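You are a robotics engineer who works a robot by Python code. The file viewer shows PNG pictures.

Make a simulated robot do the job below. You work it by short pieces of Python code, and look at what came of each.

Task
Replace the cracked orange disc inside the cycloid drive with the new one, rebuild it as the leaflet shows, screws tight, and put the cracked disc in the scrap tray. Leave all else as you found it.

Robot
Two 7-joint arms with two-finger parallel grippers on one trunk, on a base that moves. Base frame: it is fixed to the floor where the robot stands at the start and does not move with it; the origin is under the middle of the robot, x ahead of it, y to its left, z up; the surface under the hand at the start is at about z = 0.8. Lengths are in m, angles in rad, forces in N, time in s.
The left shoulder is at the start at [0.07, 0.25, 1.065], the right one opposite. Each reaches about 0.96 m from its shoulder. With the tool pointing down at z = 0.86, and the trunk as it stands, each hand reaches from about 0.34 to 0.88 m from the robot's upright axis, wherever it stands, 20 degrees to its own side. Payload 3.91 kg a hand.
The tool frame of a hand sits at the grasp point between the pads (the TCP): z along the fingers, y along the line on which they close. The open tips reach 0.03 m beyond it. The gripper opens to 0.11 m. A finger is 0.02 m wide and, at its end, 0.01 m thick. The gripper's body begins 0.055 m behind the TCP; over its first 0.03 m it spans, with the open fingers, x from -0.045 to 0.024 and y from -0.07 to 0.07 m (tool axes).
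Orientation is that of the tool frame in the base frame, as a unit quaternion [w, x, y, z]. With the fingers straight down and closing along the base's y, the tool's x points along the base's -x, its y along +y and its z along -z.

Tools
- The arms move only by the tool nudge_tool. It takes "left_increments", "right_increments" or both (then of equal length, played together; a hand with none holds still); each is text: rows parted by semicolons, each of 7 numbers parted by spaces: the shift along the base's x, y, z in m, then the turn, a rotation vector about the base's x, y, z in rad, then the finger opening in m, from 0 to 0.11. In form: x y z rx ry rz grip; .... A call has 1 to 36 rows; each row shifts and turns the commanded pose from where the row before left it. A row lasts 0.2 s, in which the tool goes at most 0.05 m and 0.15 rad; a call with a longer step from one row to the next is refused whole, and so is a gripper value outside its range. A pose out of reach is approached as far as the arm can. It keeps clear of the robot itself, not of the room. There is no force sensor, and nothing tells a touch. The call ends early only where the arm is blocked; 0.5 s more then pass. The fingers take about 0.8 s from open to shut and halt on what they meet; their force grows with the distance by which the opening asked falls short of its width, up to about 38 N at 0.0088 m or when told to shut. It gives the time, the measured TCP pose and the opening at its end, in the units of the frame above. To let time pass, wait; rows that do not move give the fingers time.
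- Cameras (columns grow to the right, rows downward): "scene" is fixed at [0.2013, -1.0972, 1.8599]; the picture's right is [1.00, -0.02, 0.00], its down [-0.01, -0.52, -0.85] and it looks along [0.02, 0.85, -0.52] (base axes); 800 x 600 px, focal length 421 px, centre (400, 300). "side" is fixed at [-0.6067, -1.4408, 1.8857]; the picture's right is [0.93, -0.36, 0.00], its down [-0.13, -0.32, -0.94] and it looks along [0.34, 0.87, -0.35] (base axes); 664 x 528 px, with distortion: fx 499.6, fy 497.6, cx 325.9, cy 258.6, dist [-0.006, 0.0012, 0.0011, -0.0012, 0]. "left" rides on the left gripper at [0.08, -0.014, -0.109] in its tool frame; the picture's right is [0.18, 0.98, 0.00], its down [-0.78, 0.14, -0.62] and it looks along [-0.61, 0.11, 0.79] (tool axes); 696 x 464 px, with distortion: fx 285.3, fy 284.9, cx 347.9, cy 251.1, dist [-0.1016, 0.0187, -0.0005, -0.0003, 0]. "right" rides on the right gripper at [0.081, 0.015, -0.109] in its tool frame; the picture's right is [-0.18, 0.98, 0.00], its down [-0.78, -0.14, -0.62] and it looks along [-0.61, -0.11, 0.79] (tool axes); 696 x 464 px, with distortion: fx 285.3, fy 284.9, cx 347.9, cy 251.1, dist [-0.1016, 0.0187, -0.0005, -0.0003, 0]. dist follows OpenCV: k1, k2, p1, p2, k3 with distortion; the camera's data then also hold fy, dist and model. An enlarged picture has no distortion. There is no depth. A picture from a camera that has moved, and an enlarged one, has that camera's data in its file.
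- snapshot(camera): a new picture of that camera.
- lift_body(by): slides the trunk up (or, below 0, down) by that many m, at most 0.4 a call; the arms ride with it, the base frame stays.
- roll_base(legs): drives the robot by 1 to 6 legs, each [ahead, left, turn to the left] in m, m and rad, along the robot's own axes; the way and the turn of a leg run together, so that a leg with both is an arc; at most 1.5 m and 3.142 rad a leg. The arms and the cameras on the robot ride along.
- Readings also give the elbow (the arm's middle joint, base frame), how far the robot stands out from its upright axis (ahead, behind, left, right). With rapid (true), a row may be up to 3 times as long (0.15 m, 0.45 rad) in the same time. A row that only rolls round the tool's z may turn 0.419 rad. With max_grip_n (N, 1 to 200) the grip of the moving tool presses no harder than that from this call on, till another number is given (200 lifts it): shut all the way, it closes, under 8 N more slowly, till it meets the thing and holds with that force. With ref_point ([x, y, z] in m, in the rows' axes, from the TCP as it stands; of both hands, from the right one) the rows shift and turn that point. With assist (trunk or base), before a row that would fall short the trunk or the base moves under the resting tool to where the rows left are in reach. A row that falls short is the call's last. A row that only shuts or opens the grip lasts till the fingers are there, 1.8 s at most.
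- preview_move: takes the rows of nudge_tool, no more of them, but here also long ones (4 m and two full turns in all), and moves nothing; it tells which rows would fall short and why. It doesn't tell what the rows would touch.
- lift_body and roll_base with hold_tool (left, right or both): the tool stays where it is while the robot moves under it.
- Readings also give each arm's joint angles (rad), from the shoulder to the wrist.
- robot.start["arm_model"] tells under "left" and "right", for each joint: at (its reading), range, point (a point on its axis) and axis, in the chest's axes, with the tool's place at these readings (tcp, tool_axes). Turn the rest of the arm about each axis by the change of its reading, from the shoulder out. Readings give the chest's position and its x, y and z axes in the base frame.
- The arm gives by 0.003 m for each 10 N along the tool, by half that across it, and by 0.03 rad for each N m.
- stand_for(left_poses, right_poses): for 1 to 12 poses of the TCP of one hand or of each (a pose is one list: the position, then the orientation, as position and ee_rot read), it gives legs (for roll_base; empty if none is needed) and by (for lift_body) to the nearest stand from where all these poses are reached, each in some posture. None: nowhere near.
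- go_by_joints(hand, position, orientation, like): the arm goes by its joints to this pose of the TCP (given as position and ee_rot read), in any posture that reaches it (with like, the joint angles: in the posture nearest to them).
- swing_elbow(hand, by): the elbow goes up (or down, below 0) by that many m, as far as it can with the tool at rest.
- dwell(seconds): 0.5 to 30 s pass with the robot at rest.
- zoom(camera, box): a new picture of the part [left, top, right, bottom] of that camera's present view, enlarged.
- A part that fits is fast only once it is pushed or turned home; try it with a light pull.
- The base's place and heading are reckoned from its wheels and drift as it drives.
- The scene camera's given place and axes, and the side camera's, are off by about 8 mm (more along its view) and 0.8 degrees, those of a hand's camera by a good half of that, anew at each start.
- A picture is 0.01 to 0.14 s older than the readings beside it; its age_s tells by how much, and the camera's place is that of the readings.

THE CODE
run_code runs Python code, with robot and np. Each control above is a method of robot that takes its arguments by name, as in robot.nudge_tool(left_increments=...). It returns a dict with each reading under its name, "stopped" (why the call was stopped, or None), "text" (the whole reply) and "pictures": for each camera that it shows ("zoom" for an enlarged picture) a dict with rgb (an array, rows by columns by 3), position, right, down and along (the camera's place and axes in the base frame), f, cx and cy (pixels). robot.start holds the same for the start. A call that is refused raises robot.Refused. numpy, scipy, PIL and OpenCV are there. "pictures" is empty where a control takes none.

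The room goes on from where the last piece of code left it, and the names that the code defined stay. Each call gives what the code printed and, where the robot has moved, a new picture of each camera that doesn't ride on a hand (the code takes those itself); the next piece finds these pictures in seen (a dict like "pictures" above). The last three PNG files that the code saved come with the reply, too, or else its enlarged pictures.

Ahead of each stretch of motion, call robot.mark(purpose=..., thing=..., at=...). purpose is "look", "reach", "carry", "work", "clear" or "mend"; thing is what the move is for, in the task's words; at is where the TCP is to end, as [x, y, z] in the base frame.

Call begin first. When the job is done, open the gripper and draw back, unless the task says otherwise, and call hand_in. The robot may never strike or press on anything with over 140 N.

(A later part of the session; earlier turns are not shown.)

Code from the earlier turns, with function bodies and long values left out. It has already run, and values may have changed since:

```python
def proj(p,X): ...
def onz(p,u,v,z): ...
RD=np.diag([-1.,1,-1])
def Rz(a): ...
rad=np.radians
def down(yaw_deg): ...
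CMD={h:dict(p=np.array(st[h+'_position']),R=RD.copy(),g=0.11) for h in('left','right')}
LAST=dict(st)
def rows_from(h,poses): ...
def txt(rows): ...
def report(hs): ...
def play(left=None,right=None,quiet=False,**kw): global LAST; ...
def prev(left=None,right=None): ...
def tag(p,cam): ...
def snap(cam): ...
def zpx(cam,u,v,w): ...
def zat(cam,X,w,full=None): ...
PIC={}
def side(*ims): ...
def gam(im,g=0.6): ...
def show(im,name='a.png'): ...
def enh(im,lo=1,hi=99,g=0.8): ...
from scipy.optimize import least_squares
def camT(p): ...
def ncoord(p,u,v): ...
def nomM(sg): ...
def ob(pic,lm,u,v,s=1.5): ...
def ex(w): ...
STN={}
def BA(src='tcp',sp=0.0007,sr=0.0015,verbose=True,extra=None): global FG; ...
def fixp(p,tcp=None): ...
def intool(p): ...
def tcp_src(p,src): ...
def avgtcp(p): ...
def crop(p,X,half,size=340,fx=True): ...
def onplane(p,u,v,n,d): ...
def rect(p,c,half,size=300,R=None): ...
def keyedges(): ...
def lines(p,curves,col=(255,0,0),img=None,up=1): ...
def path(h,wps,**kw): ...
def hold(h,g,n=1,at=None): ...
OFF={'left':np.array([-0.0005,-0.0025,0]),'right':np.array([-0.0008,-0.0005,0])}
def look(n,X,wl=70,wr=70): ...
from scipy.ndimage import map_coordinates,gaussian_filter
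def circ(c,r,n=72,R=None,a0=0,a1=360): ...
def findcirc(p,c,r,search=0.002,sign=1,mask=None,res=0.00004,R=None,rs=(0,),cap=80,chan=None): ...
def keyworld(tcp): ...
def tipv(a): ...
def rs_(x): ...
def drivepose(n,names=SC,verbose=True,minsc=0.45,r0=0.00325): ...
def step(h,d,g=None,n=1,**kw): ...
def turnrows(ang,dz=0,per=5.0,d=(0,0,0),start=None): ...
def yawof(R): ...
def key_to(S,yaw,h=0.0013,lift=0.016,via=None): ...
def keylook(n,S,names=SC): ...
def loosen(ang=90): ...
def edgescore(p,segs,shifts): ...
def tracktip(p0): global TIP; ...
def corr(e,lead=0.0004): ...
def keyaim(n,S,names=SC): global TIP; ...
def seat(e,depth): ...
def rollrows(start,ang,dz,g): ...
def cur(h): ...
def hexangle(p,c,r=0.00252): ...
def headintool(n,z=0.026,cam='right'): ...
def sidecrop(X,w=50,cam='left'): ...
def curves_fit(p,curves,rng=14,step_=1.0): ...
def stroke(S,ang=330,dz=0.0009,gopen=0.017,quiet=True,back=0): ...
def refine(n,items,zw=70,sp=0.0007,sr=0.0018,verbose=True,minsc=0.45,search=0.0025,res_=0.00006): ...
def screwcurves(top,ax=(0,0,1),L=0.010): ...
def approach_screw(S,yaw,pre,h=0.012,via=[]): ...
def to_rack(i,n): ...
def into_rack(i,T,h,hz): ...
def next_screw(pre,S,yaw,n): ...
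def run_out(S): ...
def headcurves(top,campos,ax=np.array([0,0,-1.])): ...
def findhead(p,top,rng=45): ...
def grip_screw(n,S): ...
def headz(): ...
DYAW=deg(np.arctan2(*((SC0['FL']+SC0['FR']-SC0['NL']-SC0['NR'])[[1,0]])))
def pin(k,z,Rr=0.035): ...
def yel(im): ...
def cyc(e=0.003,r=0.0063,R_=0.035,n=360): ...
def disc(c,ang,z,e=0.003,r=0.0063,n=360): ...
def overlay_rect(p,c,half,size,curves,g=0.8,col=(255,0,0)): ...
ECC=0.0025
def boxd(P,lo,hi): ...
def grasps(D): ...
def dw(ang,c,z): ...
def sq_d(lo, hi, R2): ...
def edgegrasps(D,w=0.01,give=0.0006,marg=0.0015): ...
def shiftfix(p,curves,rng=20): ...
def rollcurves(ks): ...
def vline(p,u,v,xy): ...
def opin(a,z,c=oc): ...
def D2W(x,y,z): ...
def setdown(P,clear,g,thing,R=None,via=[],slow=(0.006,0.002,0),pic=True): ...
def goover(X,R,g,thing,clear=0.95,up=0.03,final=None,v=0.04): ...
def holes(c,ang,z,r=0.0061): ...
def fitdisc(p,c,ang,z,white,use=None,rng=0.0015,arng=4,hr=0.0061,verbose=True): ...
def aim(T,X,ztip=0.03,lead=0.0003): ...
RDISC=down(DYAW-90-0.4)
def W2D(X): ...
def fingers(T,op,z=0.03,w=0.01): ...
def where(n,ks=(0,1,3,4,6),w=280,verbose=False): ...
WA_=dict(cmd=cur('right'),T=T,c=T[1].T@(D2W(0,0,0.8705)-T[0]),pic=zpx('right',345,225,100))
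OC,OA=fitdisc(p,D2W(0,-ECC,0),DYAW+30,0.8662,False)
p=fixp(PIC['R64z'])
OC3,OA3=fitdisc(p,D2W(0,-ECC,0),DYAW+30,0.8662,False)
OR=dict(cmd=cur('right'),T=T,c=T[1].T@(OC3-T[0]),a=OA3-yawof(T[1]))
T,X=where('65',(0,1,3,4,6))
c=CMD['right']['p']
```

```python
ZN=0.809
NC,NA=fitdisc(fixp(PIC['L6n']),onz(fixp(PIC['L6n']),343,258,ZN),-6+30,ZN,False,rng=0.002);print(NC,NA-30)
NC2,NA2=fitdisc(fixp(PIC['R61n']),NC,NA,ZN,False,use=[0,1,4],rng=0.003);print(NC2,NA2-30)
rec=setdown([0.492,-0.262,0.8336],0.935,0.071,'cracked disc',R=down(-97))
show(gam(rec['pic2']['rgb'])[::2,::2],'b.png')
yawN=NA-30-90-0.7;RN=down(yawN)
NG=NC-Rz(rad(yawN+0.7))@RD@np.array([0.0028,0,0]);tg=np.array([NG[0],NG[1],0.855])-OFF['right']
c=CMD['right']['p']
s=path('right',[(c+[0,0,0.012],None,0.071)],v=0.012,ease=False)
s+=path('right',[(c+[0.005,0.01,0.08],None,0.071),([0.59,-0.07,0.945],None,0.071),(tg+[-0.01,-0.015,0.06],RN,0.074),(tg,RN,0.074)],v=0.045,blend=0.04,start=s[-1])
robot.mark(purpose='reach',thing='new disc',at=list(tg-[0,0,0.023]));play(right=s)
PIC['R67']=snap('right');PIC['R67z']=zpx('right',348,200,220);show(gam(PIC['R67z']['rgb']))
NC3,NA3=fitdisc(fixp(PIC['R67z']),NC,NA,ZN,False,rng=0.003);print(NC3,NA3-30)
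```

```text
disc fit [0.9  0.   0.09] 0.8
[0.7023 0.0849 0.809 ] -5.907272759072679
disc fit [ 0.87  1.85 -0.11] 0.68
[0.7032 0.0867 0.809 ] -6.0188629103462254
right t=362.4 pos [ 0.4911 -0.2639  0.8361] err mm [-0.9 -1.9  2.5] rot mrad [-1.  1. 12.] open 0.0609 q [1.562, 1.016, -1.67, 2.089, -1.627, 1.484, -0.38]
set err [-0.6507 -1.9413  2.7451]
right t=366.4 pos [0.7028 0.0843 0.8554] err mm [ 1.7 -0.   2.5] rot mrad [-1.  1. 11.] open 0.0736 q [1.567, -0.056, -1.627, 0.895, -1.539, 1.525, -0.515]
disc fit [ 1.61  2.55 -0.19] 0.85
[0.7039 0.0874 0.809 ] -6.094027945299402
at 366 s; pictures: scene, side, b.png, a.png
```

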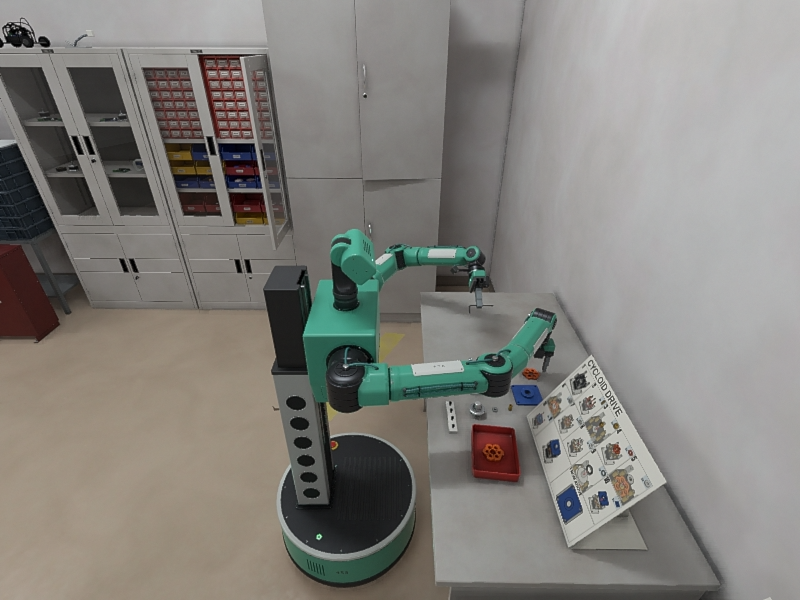

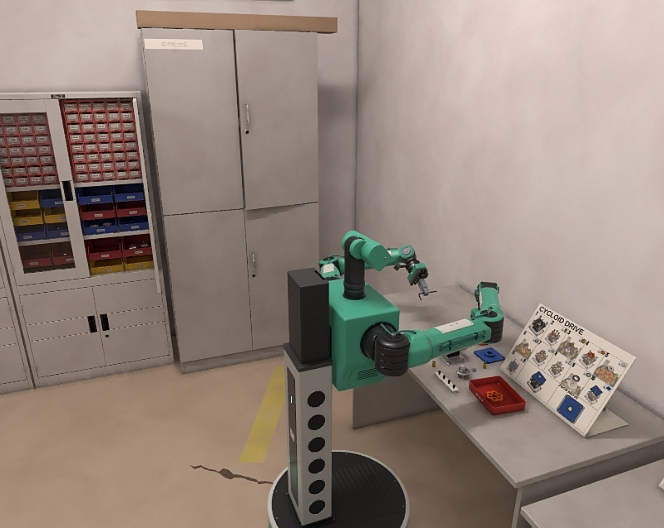

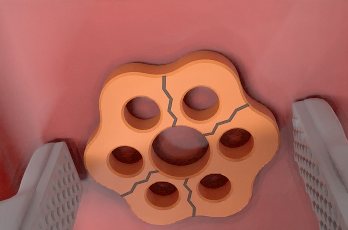

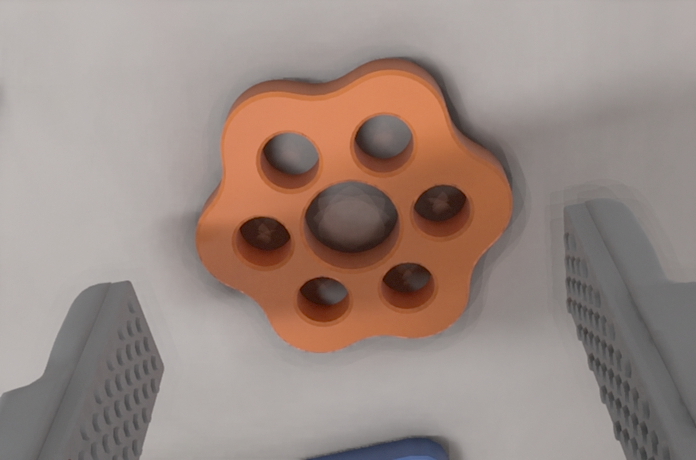

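```python
def edgefit(p,model,x0,scale,rng=(6,3,2),prior=None,verbose=False,sig=1.0,chan=None):
    """least squares of model(x) (a list of 3D curves) on the nearest strong edges"""
    im=np.sqrt(p['rgb'].astype(float).mean(2)+1) if chan is None else chan(p['rgb'].astype(float))
    gy=gaussian_filter(im,sig,order=(1,0));gx=gaussian_filter(im,sig,order=(0,1));x=np.array(x0,float);scale=np.array(scale,float)
    for r in rng:
        cs=[proj(p,c) for c in model(x)];uv=np.concatenate(cs);t=np.concatenate([np.gradient(c,axis=0) for c in cs]);t/=np.linalg.norm(t,axis=1)[:,None];n=np.c_[-t[:,1],t[:,0]]
        d=np.arange(-r,r+.01,.2);X=uv[:,None]+d[None,:,None]*n[:,None]
        g=np.abs(map_coordinates(gx,[X[...,1],X[...,0]],order=1)*n[:,:1]+map_coordinates(gy,[X[...,1],X[...,0]],order=1)*n[:,1:])
        i=(g*np.exp(-(d/r)**2*0.7)).argmax(1);gm=g[np.arange(len(i)),i];ok=(gm>0.25*np.median(gm))&(i>0)&(i<len(d)-1);E=uv+d[i][:,None]*n
        def res(y):
            u=proj(p,np.concatenate(model(y*scale)));r_=((u-E)*n).sum(1)[ok]
            return r_ if prior is None else np.r_[r_,prior(y*scale)]
        s=least_squares(res,x/scale,loss='cauchy',f_scale=0.5);x=s.x*scale
    if verbose: print('fit rms px %.2f on %d'%(np.sqrt(np.median(s.fun**2))*1.48,ok.sum()))
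    return x
def dmodel(x,white=False,hr=0.0061,HR_=0.0174,br=0.0098,use=range(6),Rm=None):
    c=x[:3];a=x[3];R_=np.eye(3) if Rm is None else Rm
    return [circ(c+R_@(HR_*np.array([np.cos(rad(a+(0 if white else 30)+60*i)),np.sin(rad(a+(0 if white else 30)+60*i)),0])),hr,48,R=R_) for i in use]+[circ(c,br,60,R=R_)]
# shape from the cracked disc, whose height is known
for n,z in(('R62z',0.8662),('R64z',0.8662)):
    p=fixp(PIC[n]);x=edgefit(p,lambda y:dmodel([y[0],y[1],z,y[2]],hr=y[3],HR_=y[4],br=y[5]),[*OC[:2],OA,0.0061,0.0174,0.0098],[1e-3,1e-3,1,1e-3,1e-3,1e-3],verbose=True);print(W2D([*x[:2],z])*1e3,x[2]-DYAW,x[3:]*1e3)
SH=x[3:].copy()
p=fixp(PIC['R67z']);x=edgefit(p,lambda y:dmodel(y,hr=SH[0],HR_=SH[1],br=SH[2]),[*NC3,NA3],[1e-3]*3+[1],verbose=True);print(x)
T=avgtcp(PIC['R67']);print(T[1].T@(x[:3]-T[0])*1e3,x[3]-yawof(T[1]));show(lines(p,dmodel(x,hr=SH[0],HR_=SH[1],br=SH[2]),up=1.5)[50:560,250:800])
```

```text
fit rms px 0.27 on 335
[  0.0202  -2.0018 866.2   ] 29.961264315429545 [ 5.3524 17.391   9.6609]
fit rms px 0.27 on 346
[  0.1477  -2.0075 866.2   ] 29.862861209175446 [ 5.3575 17.3852  8.7433]
fit rms px 0.29 on 344
[ 0.704   0.0876  0.8084 23.951 ]
[ 3.4158  0.7387 48.0442] 119.93599712554352
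at 366 s; pictures: a.png
```

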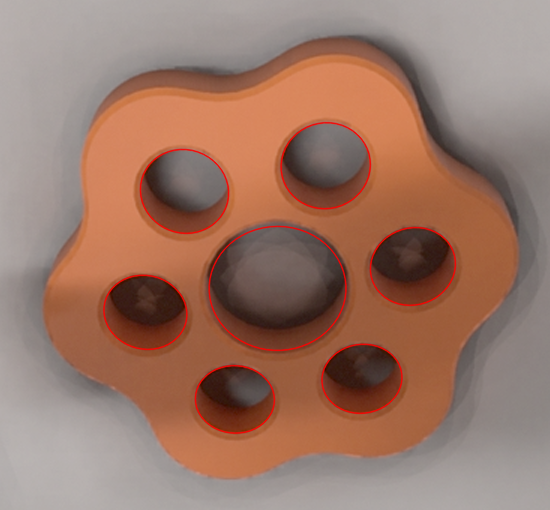

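```python
def hmodel(x,white=False,use=range(6)):
    """x: top face centre and valley direction; the holes' inner edges lie 0.8 mm lower"""
    Rm=np.eye(3) if len(x)<6 else ex([x[4],x[5],0])
    return dmodel([*(np.array(x[:3])-Rm[:,2]*0.0008),x[3]],white,hr=0.0054,HR_=0.0175,use=use,Rm=Rm)[:-1]
def disc_in_hand(pic,c0,a0,white=False,tilt=False,verbose=True):
    """pose of a disc in the tool frame; a0 = valley direction minus hand yaw"""
    T0=(np.zeros(3),RD);p=fixp(pic,T0);x0=[*(RD@np.array(c0)),a0]
    sh,s_=curves_fit(p,hmodel(x0,white),10);x0[:3]=onz(p,*(proj(p,x0[:3])[0]+sh),x0[2])
    x=edgefit(p,lambda y:hmodel(y,white),x0+([0,0] if tilt else []),[1e-3]*3+[1]+([.01,.01] if tilt else []),rng=(4,2.5,2),verbose=verbose)
    return (RD@x[:3],x[3])+((x[4:],) if tilt else ())
for n in('R62z','R64z','R65z'):
    T=STN[('right',PIC[n]['k'])];c0=T[1].T@(OC-T[0]) if n!='R65z' else OR['c'];c,a=disc_in_hand(PIC[n],c0,OR['a']);print(n,c*1e3,a,W2D(T[0]+T[1]@c)*1e3)
T=avgtcp(PIC['R67']);c,a=disc_in_hand(PIC['R67z'],T[1].T@(NC3-T[0]),120);print(c*1e3,a,T[0]+T[1]@c)
print(disc_in_hand(PIC['R67z'],c,a,tilt=True))
```

```text
fit rms px 0.25 on 287
R62z [ 2.0096 -0.4689 51.3348] 119.62041811535559 [ -0.0716  -2.5324 865.9415]
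fit rms px 0.29 on 286
R64z [ 2.5273 -0.0779 24.2705] 119.45289608616658 [  0.0615  -2.5507 866.0845]
fit rms px 0.29 on 287
R65z [ 2.5158 -0.075  24.3266] 119.42927857710666 [ -0.9352  -2.4238 876.4995]
fit rms px 0.29 on 288
[ 2.8445  0.6341 48.4132] 119.9110451817523 [0.7038 0.087  0.8081]
fit rms px 0.28 on 288
(array([0.0028, 0.0006, 0.0485]), np.float64(119.9374399809459), array([ 0.0012, -0.0026]))
at 366 s; pictures: none, as the robot has not moved
```

```python
d=T[1]@(c-np.array([0.0029,0,0.0234]));print(d*1e3)
tgt=CMD['right']['p']+d
play(right=path('right',[(tgt+[0,0,0.012],None,0.07),(tgt,None,0.07)],v=0.008,blend=0.003))
z=zpx('right',348,215,240);c,a=disc_in_hand(z,[0.0029,0,0.0234],120);print(c*1e3,a)
if abs(c[0]-0.0029)<0.00045:
    play(right=hold('right',0),max_grip_n=20)
    z=zpx('right',348,215,240);c,a,tl=disc_in_hand(z,c*[1,0,1],a,tilt=True);print(c*1e3,a,tl)
show(gam(z['rgb'])[::2,::2])
```

```text
[  0.5723  -0.1559 -25.0142]
right t=367.9 pos [0.7025 0.0822 0.8291] err mm [ 0.8 -2.   1.2] rot mrad [-3.  3. 13.] open 0.0697 q [1.534, -0.056, -1.644, 0.895, -1.557, 1.492, -0.515]
fit rms px 0.27 on 288
[ 3.3589  1.8815 21.9645] 119.84927736248366
at 368 s; pictures: scene, side, a.png
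```

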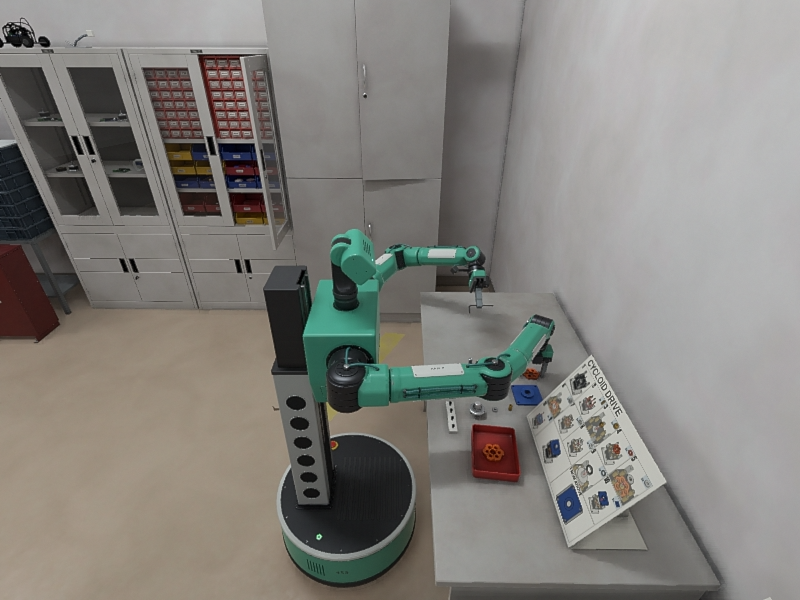

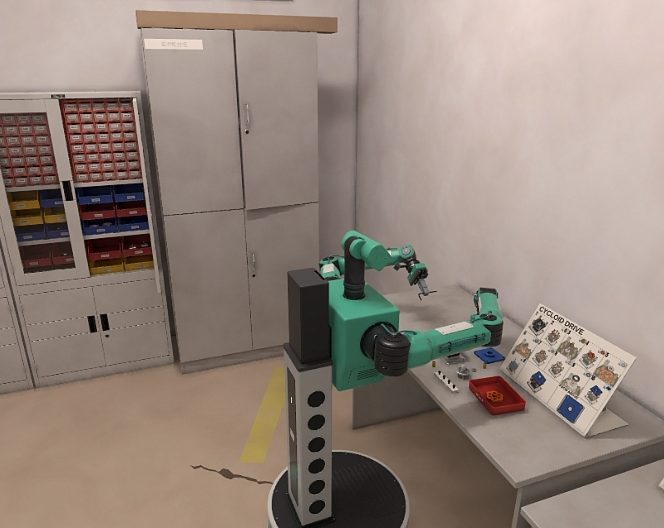

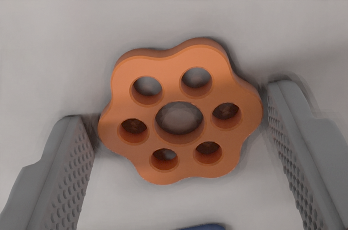

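```python
T=avgtcp(snap('right'));d=T[1]@np.array([0.0004,0.0014,-0.0013]);step('right',d,n=1,quiet=True)
z=zpx('right',348,215,240);c,a=disc_in_hand(z,[0.0029,0.0005,0.0234],120);print(c*1e3,a)
if abs(c[0]-0.0029)<0.00055:
    play(right=hold('right',0),max_grip_n=20)
    z=zpx('right',348,215,240);c,a,tl=disc_in_hand(z,c*[1,0,1],a,tilt=True);print(c*1e3,a,tl)
show(gam(z['rgb'])[::2,::2])
```

```text
fit rms px 0.27 on 284
[ 3.3552 -0.0595 22.8042] 119.93141851079044
right t=369.4 pos [0.7026 0.0833 0.8317] err mm [-0.5 -1.1  2.5] rot mrad [ 3.  5. 11.] open 0.0609 q [1.534, -0.058, -1.639, 0.885, -1.553, 1.494, -0.522]
fit rms px 0.28 on 286
[ 3.175  -0.0555 23.7198] 119.96040888685528 [ 0.0025 -0.0011]
at 369 s; pictures: scene, side, a.png
```

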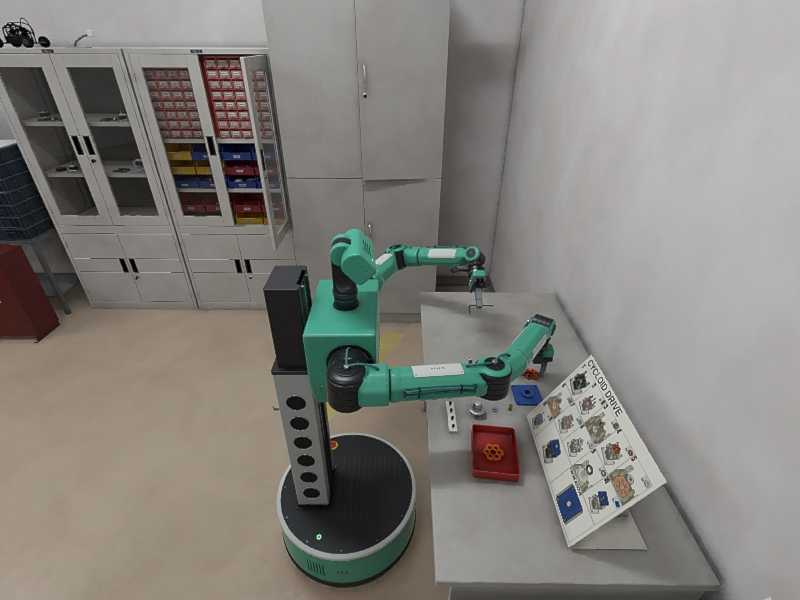

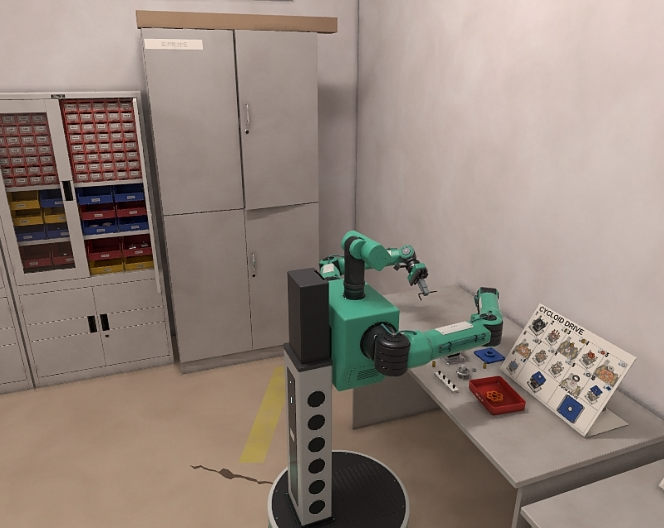

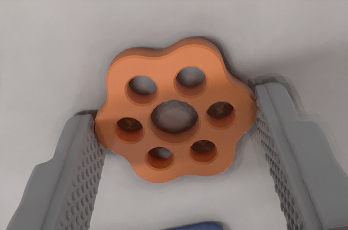

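```python
NEW=dict(c=c.copy(),a=a)
OFF['right']=np.array([0.0012,-0.0020,0.0023])
RNEW=down(DYAW+30-a-0.7)
def carry_over(Xtcp,R,thing,clear=0.936,final=None):
    c_=CMD['right']['p'];X=np.array(Xtcp)
    s=path('right',[(c_+[0,0,0.008],None,0)],v=0.004,ease=False)
    s+=path('right',[([c_[0],c_[1],clear],None,0),([X[0],X[1],clear],R,0),(X+[0,0,0.004],R,0)],v=0.035,blend=0.015,start=s[-1])+[(X,R,0)]
    robot.mark(purpose='carry',thing=thing,at=list(X if final is None else final));play(right=s)
tg=D2W(0,-ECC,0.8935)-down(DYAW-90)@NEW['c']-OFF['right']
carry_over(tg,RNEW,'new disc',final=tg-[0,0,0.0275])
def disclook(n,rec,target,ta,white=False,ks=(0,1,3,4,6)):
    T,X=where(n,ks);c,a=disc_in_hand(PIC['R'+n+'z'],rec['c'],rec['a'],white,verbose=False)
    W=T[0]+T[1]@c;e=W-target;print('in hand',np.round(c*1e3,2),round(a,2),'| disc - seat mm',np.round(e*1e3,2),'angle %.2f'%(a+yawof(T[1])-ta))
    show(side(gam(PIC['L'+n+'z']['rgb'])[:,150:620],gam(PIC['R'+n+'z']['rgb'])[:,50:650]));return e,a+yawof(T[1])-ta
OSEAT=D2W(0,-ECC,0.866)
e,ea=disclook('68',NEW,OSEAT,DYAW+30,ks=(3,4))
```

```text
right t=372.7 pos [0.5095 0.0333 0.9174] err mm [ 0.8 -0.7  2.5] rot mrad [-3.  6.  9.] open 0.0609 q [1.665, 0.265, -1.576, 1.765, -1.478, 1.574, -0.038]
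tip centre in drive [ -0.78  -5.01 886.6 ] yaw -90.21 vs cmd [ 0.54 -1.23  1.68] [-2.7  5.2  7.9]
in hand [ 3.25 -0.06 23.7 ] 119.91 | disc - seat mm [-0.77  0.78 26.89] angle -0.30
at 373 s; pictures: scene, side, a.png
```

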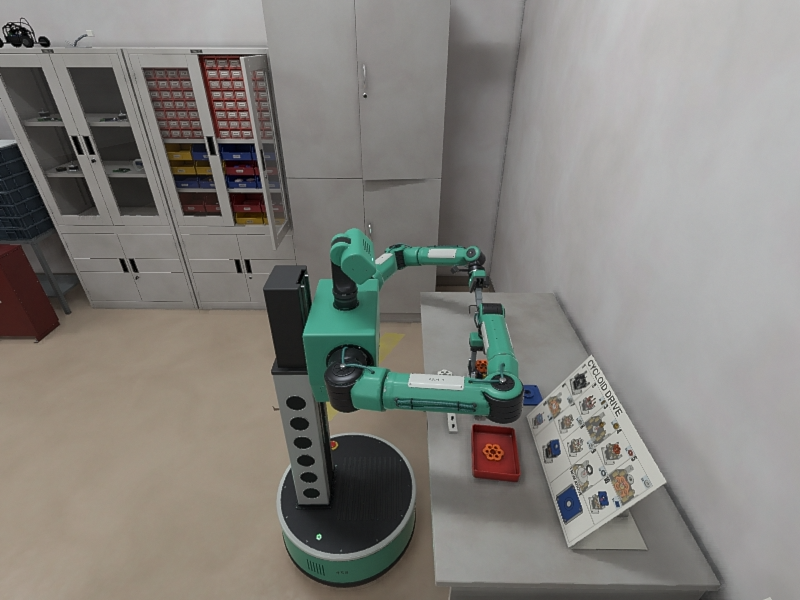

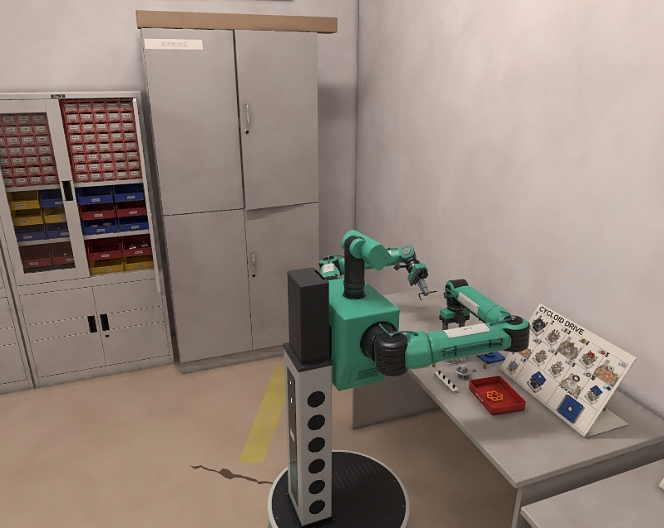

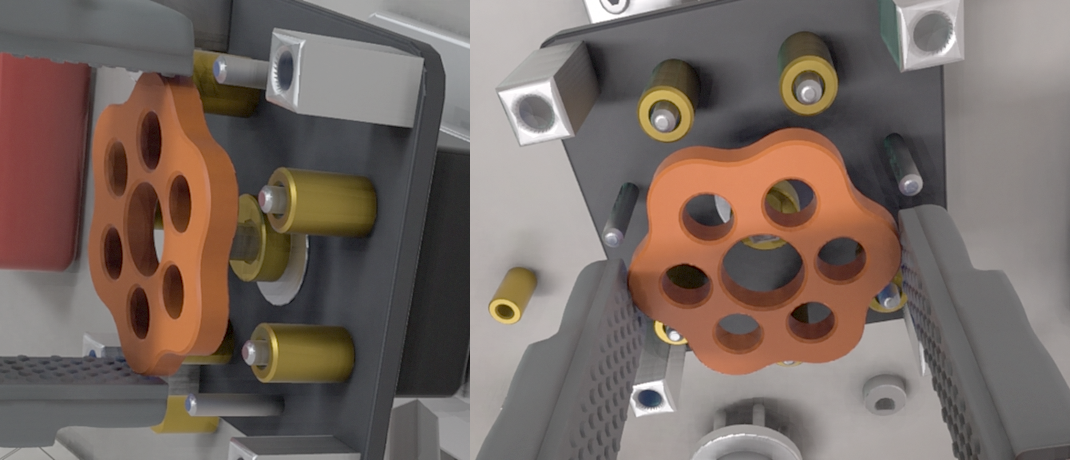

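```python
def lower(d,dz,dyaw=0,per=0.003,h='right',lead_rows=1,**kw):
    """shift sideways first, then sink by dz"""
    c=CMD[h];R=Rz(rad(dyaw))@c['R'];n=max(1,int(np.ceil(abs(dz)/per)));d=np.array([d[0],d[1],0.])
    zs=[0.1*min(abs(dz),0.006)*np.sign(dz)]*lead_rows+list(np.linspace(0,dz,n+1)[1:])
    return play(**{h:[(c['p']+d-[0,0,z],R,c['g']) for z in zs]},quiet=True,**kw)
lower([0.0007,-0.0005],0.0052,0.25)
e,ea=disclook('69',NEW,OSEAT,DYAW+30,ks=(3,4))
```

```text
tip centre in drive [  0.38  -6.39 881.34] yaw -90.26 vs cmd [ 0.98 -2.14  1.62] [-2.5  6.   2.7]
in hand [ 3.17 -0.06 23.78] 119.95 | disc - seat mm [ 0.36 -0.71 21.55] angle -0.31
at 374 s; pictures: scene, side, a.png
```

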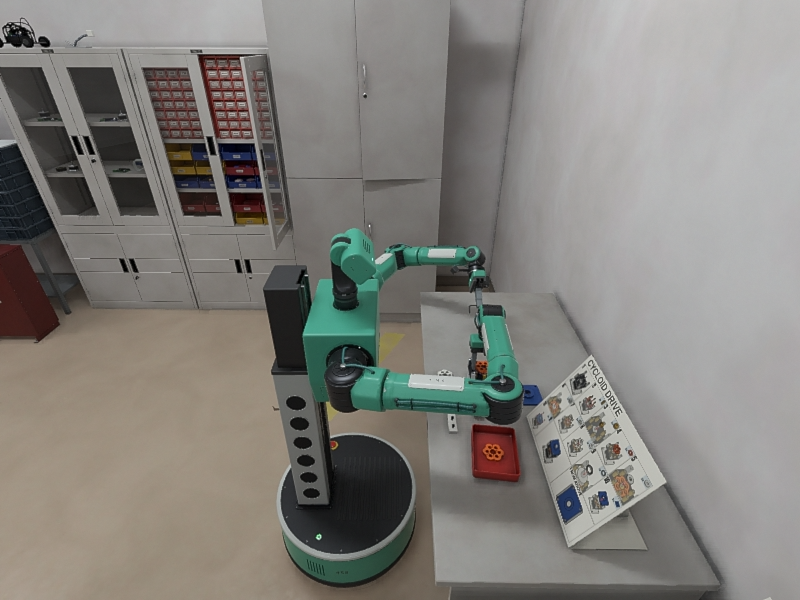

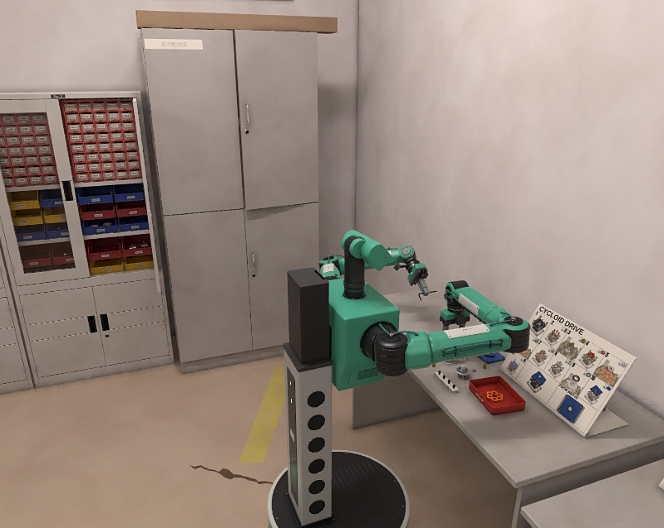

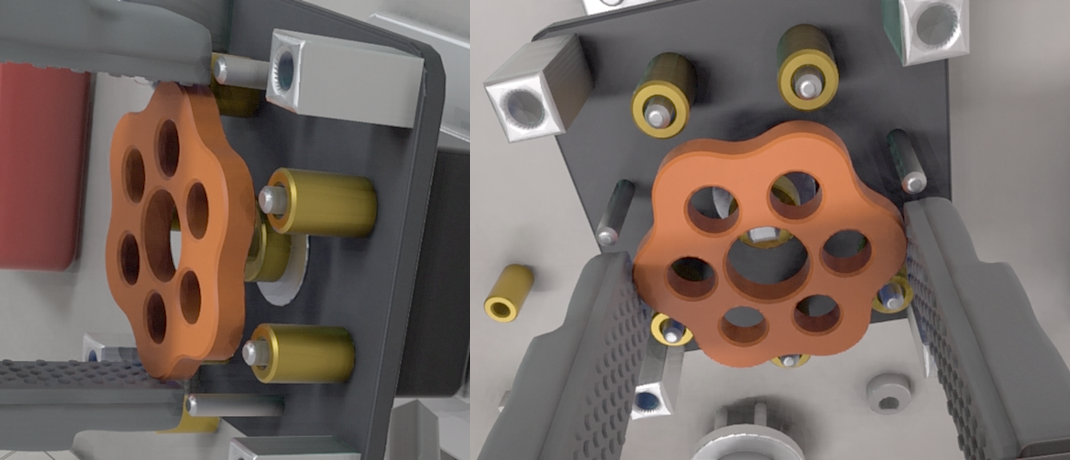

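```python
lower([-0.0002,0.0006],0.006,0.2,per=0.002,lead_rows=2)
e,ea=disclook('70',NEW,OSEAT,DYAW+30,ks=(3,4))
```

```text
tip centre in drive [  0.41  -5.62 876.01] yaw -89.78 vs cmd [ 1.01 -1.94  2.29] [-4.1 -1.8  7.6]
in hand [ 3.15 -0.04 23.84] 119.96 | disc - seat mm [ 0.35  0.04 16.15] angle 0.18
at 375 s; pictures: scene, side, a.png
```

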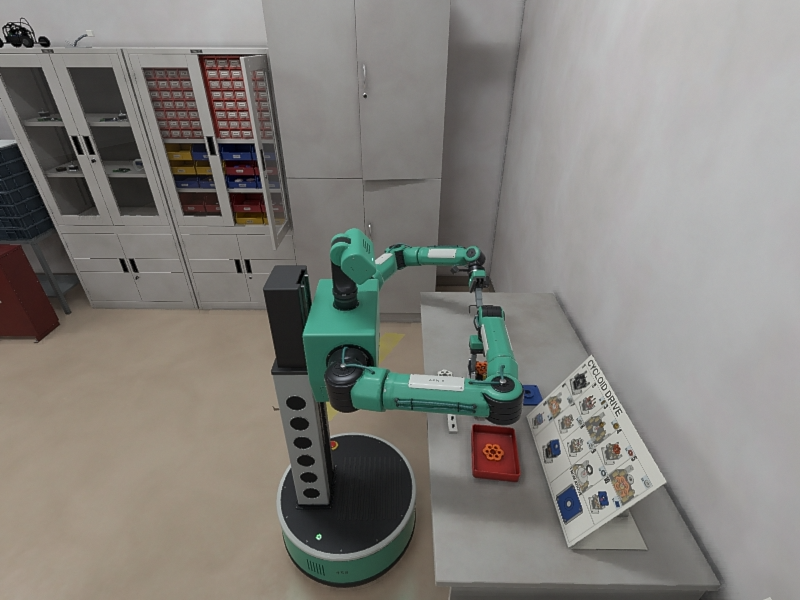

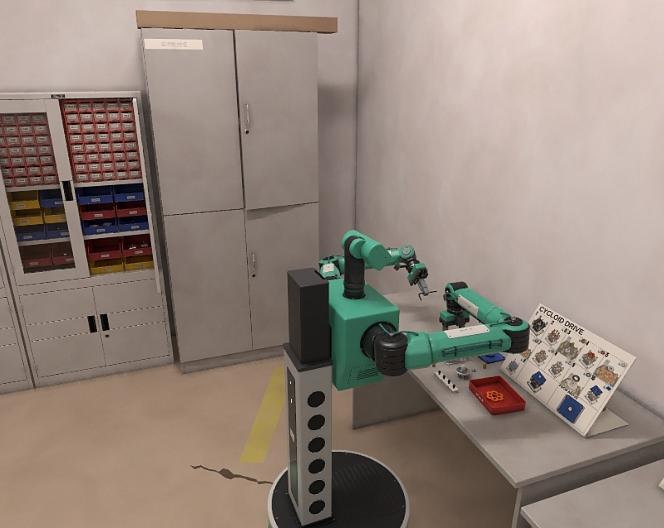

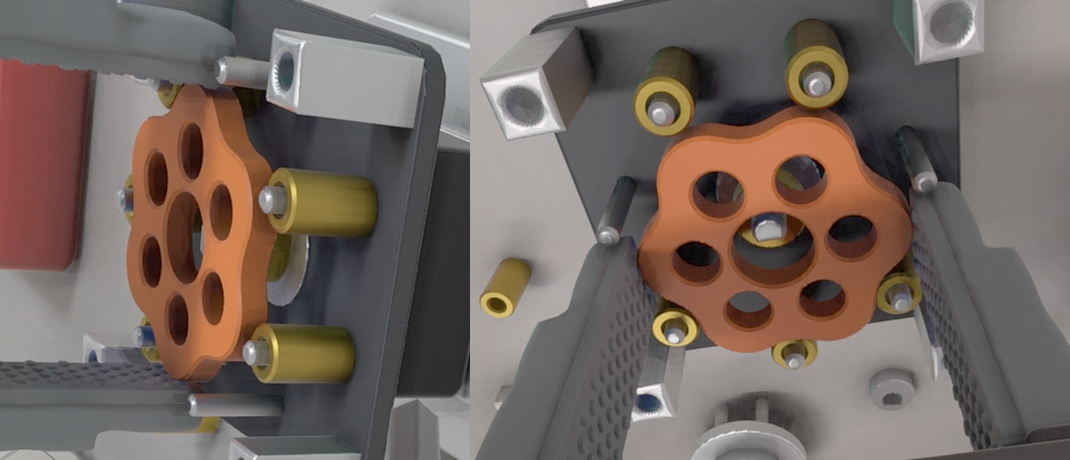

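```python
lower([-0.0003,0.0],0.0102,per=0.0025,lead_rows=0)
e,ea=disclook('71',NEW,OSEAT,DYAW+30,ks=(0,3,4))
if e[2]<0.0067:
    lower([-e[0]*0.5,-e[1]*0.5],e[2]+0.0002,per=0.002,lead_rows=0)
    e,ea=disclook('72',NEW,OSEAT,DYAW+30,ks=(0,1,3,4,6))
```

```text
tip centre in drive [ -0.06  -5.68 866.35] yaw -89.68 vs cmd [ 0.83 -2.01  2.83] [-2.8 -2.   9.2]
in hand [ 3.2  -0.06 23.74] 119.92 | disc - seat mm [-0.14  0.04  6.6 ] angle 0.24
tip centre in drive [ -0.31  -5.78 859.66] yaw -89.63 vs cmd [ 0.45 -2.1   2.94] [-2.4 -3.5 10.1]
in hand [ 3.27 -0.04 23.66] 119.9 | disc - seat mm [-0.39  0.02 -0.01] angle 0.27
at 377 s; pictures: scene, side, a.png
```

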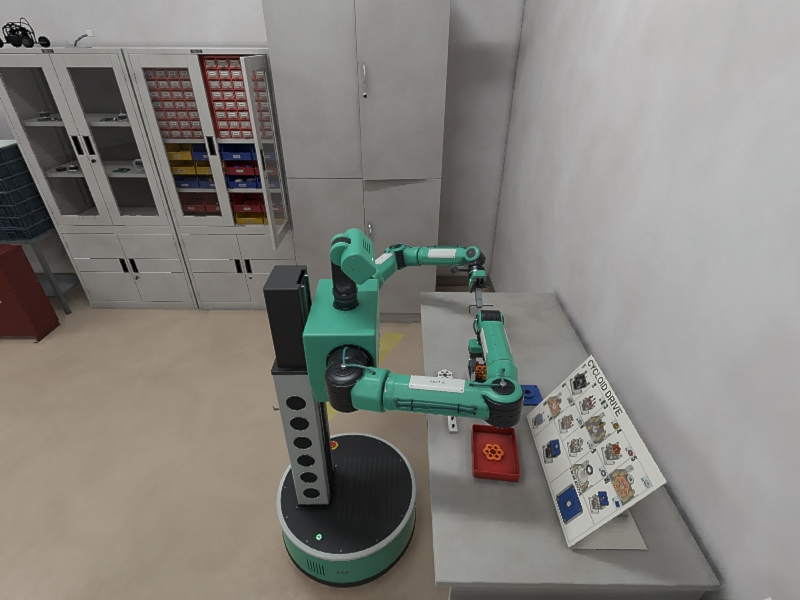

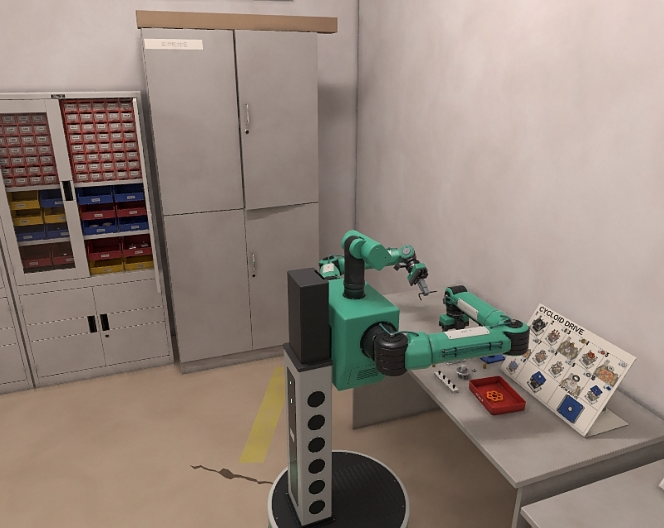

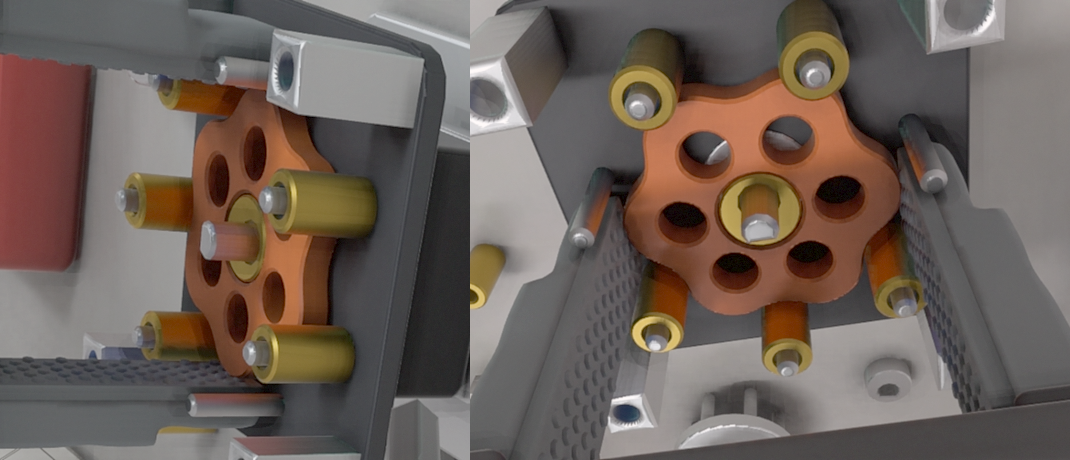

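```python
robot.mark(purpose='clear',thing='new disc',at=list(CMD['right']['p']+[0,0,0.04]))
play(right=hold('right',0.077),quiet=True)
e,ea=disclook('73',NEW,OSEAT,DYAW+30);OA_NEW=ea
ws=WA_['set']['cmd']
goover(ws[0]+[0,0,0.012],ws[1],0.036,'washer',clear=0.935,up=0.028,final=ws[0])
def cyl_in_hand(pic,c0,rs,search=22,zfix=None,verbose=True):
    """centre of a part's top face in the tool frame, from circles (radius, depth below the top, from, to)"""
    p=fixp(pic,(np.zeros(3),RD));x0=RD@np.array(c0)
    def m(y): 
        y=np.array([y[0],y[1],y[2] if zfix is None else -zfix]);return [circ(y-[0,0,d],r,60,a0=a0,a1=a1) for r,d,a0,a1 in rs]
    sh,s_=curves_fit(p,m(x0),search);x0=onz(p,*(proj(p,x0)[0]+sh),x0[2])
    x=edgefit(p,m,x0,[1e-3]*3,rng=(4,3,2),verbose=verbose,prior=lambda y:[(y[2]-x0[2])/0.002])
    if zfix is not None: x[2]=-zfix
    return RD@x,lines(p,m(x))
z=zpx('right',348,205,110);WR=[(0.0124,0,0,360),(0.0048,0,0,360)]
c_,im=cyl_in_hand(z,[0,0,0.0385],WR);print(c_*1e3)
c2,im2=cyl_in_hand(WA_['pic'],WA_['c'],WR);print(c2*1e3,WA_['c']*1e3)
show(side(im,im2),'b.png')
```

```text
tip centre in drive [ -0.39  -5.94 858.54] yaw -89.62 vs cmd [ 0.4  -2.21  1.82] [-4.  -2.6 10.2]
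in hand [ 3.31  0.09 22.72] 119.98 | disc - seat mm [-0.35 -0.09 -0.19] angle 0.35
right t=380.7 pos [0.6349 0.132  0.841 ] err mm [-0.1 -3.   0.2] rot mrad [-3.  6. 10.] open 0.0356 q [1.55, -0.073, -1.641, 1.089, -1.557, 1.501, -0.382]
fit rms px 0.50 on 95
[ 0.9914  0.8542 36.4534]
fit rms px 0.54 on 100
[-0.0027 -0.0131 25.3791] [ 0.0103  0.5033 26.2244]
at 381 s; pictures: scene, side, a.png, b.png
```

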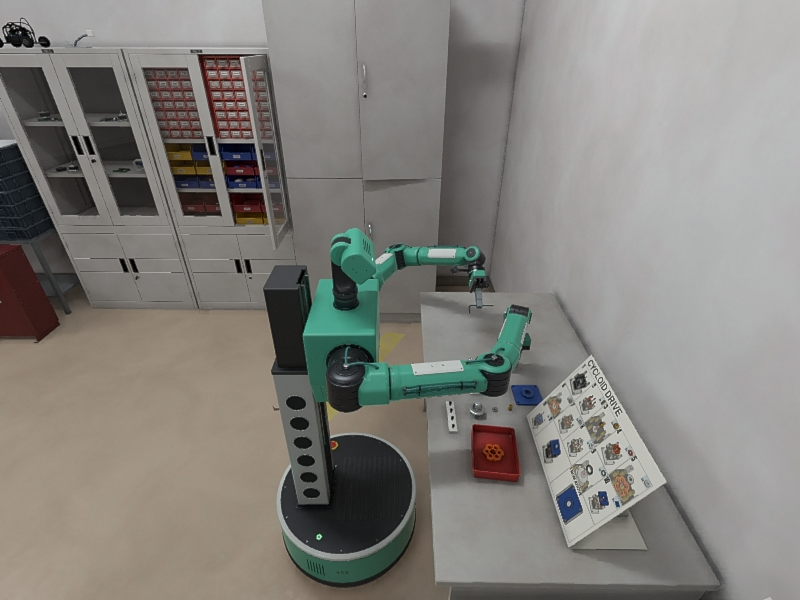

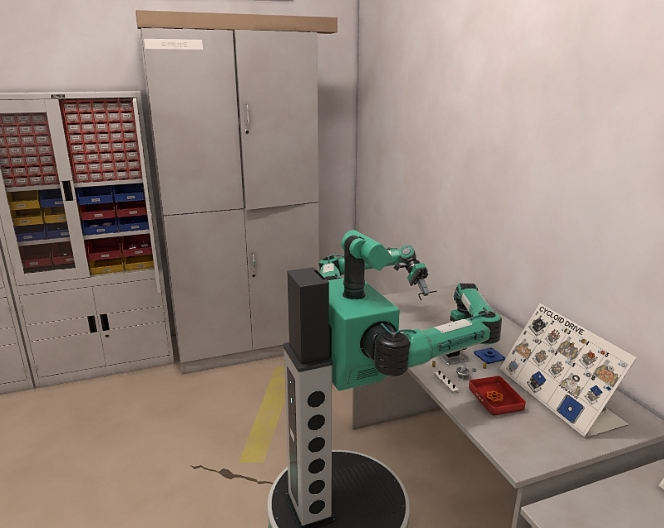

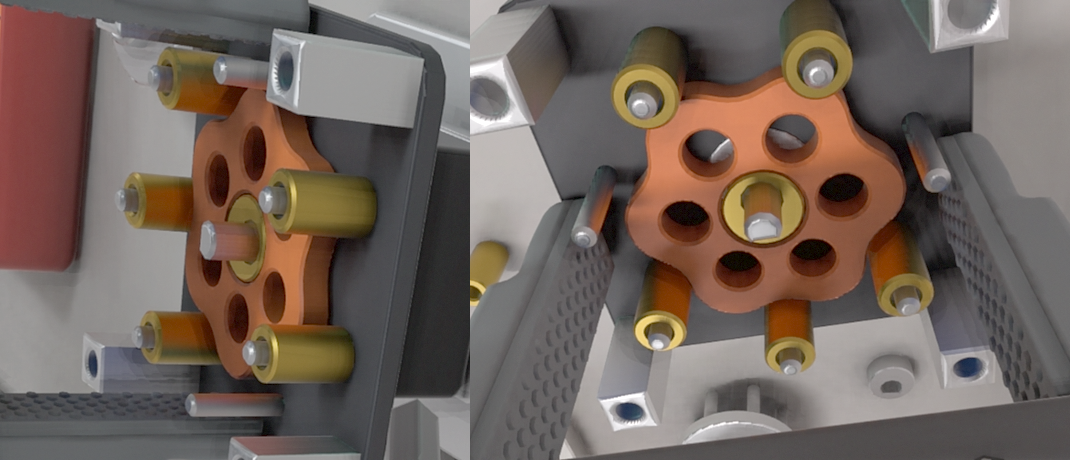

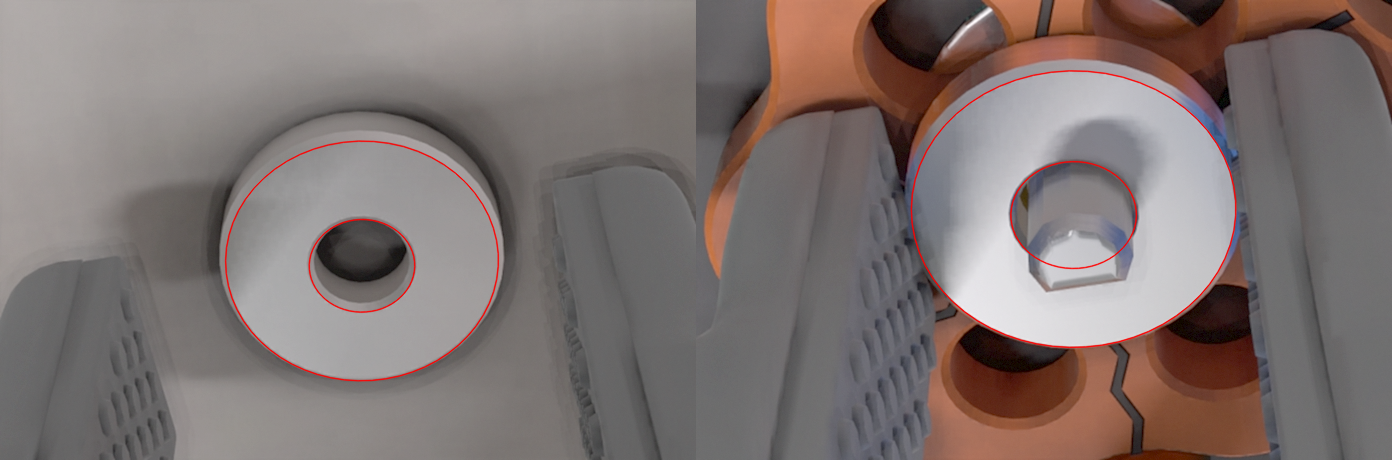

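```python
WR=[(0.01248,0,0,360),(0.00488,0,0,360)]
c2,_=cyl_in_hand(WA_['pic'],WA_['c'],WR);c_,_=cyl_in_hand(z,c_,WR);print(c2*1e3,c_*1e3)
def pick(c_,want,g,force,per=0.006):
    T=avgtcp(snap('right'));d=T[1]@(c_-np.array(want));tgt=CMD['right']['p']+d
    s=path('right',[(tgt+[0,0,min(0.006,-d[2]/2)],None,g),(tgt,None,g)],v=per,blend=0.002)
    play(right=s+hold('right',0,1,s[-1]),max_grip_n=force)
pick(c_,[0,0,c2[2]],0.036,15)
z=zpx('right',345,225,100);c3,im=cyl_in_hand(z,c2,WR);print(c3*1e3)
assert 0.023<LAST['right_opening']<0.0262 and c3[2]<0.0275
WA_['c3']=c3
WSEAT=D2W(0,0,0.8705)
tg=WSEAT+[0,0,0.0135]-down(DYAW-90)@c3-OFF['right']
carry_over(tg,RDISC,'washer',final=tg-[0,0,0.0135])
def partlook(n,rec,rs,seat,ks=(1,3,4,6),w=100):
    T,X=where(n,ks,w=140);z=zpx('right',345,225,w);c,im=cyl_in_hand(z,rec['c3'],rs,search=10,verbose=False);rec['z']=z
    e=T[0]+T[1]@c-seat;print('in hand',np.round(c*1e3,2),'| part - seat mm',np.round(e*1e3,2))
    L=zat('left',seat+[0,0,0.004],70,fixp(PIC['L'+n]))
    show(side(gam(L['rgb'])[:,100:600],im[:,100:600]));return e
e=partlook('74',WA_,WR,WSEAT)
```

```text
fit rms px 0.56 on 99
fit rms px 0.51 on 98
[-0.4668 -0.105  26.1423] [ 0.538   0.7894 37.281 ]
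right t=382.5 pos [0.6363 0.1331 0.8307] err mm [ 0.6 -2.4  1. ] rot mrad [0. 3. 7.] open 0.0248 q [1.536, -0.079, -1.649, 1.079, -1.567, 1.485, -0.386]
fit rms px 0.64 on 102
[-0.8519 -0.0984 26.8292]
right t=385.6 pos [0.5095 0.0385 0.9117] err mm [ 0.5 -2.   3.2] rot mrad [-1.  4. 10.] open 0.0248 q [1.648, 0.251, -1.571, 1.756, -1.494, 1.576, -0.04]
tip centre in drive [ -1.28   0.99 881.75] yaw -89.82 vs cmd [-0.08 -1.81  3.22] [-0.4  3.1 10.2]
in hand [-1.01 -0.16 27.17] | part - seat mm [-1.42  0.02 14.08]
at 386 s; pictures: scene, side, a.png
```

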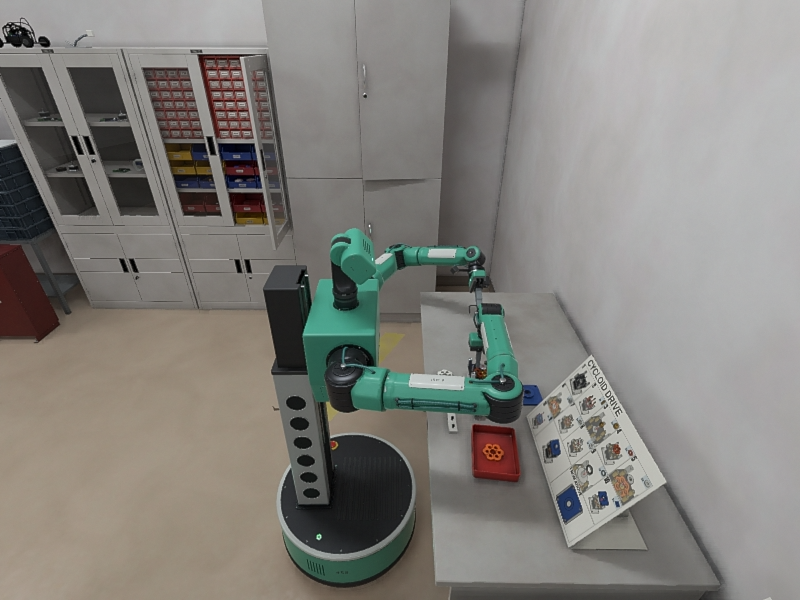

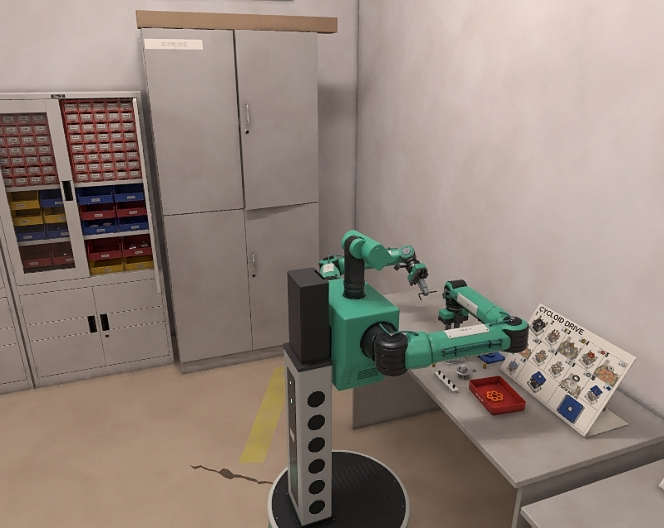

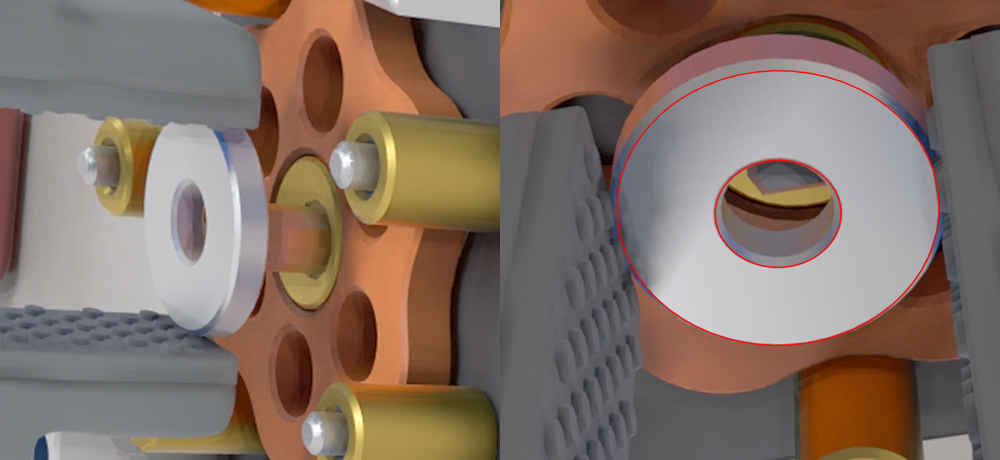

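```python
lower([0.0012,0.0],0.0062,per=0.002,lead_rows=2)
e=partlook('75',WA_,WR,WSEAT)
if e[2]<0.0088:
    lower([-e[0]*0.6,-e[1]*0.3],e[2]+0.0001,per=0.0025,lead_rows=0)
    e=partlook('76',WA_,WR,WSEAT)
```

```text
tip centre in drive [  0.43   0.59 875.18] yaw -89.81 vs cmd [ 0.4  -2.22  2.85] [-1.6  2.5 10.3]
in hand [-0.41 -0.15 26.31] | part - seat mm [0.29 0.17 8.38]
tip centre in drive [  0.01   0.81 867.24] yaw -89.83 vs cmd [ 0.2  -1.97  3.39] [-0.4  3.8 10. ]
in hand [-0.89 -0.05 27.04] | part - seat mm [-0.03 -0.08 -0.3 ]
at 388 s; pictures: scene, side, a.png
```

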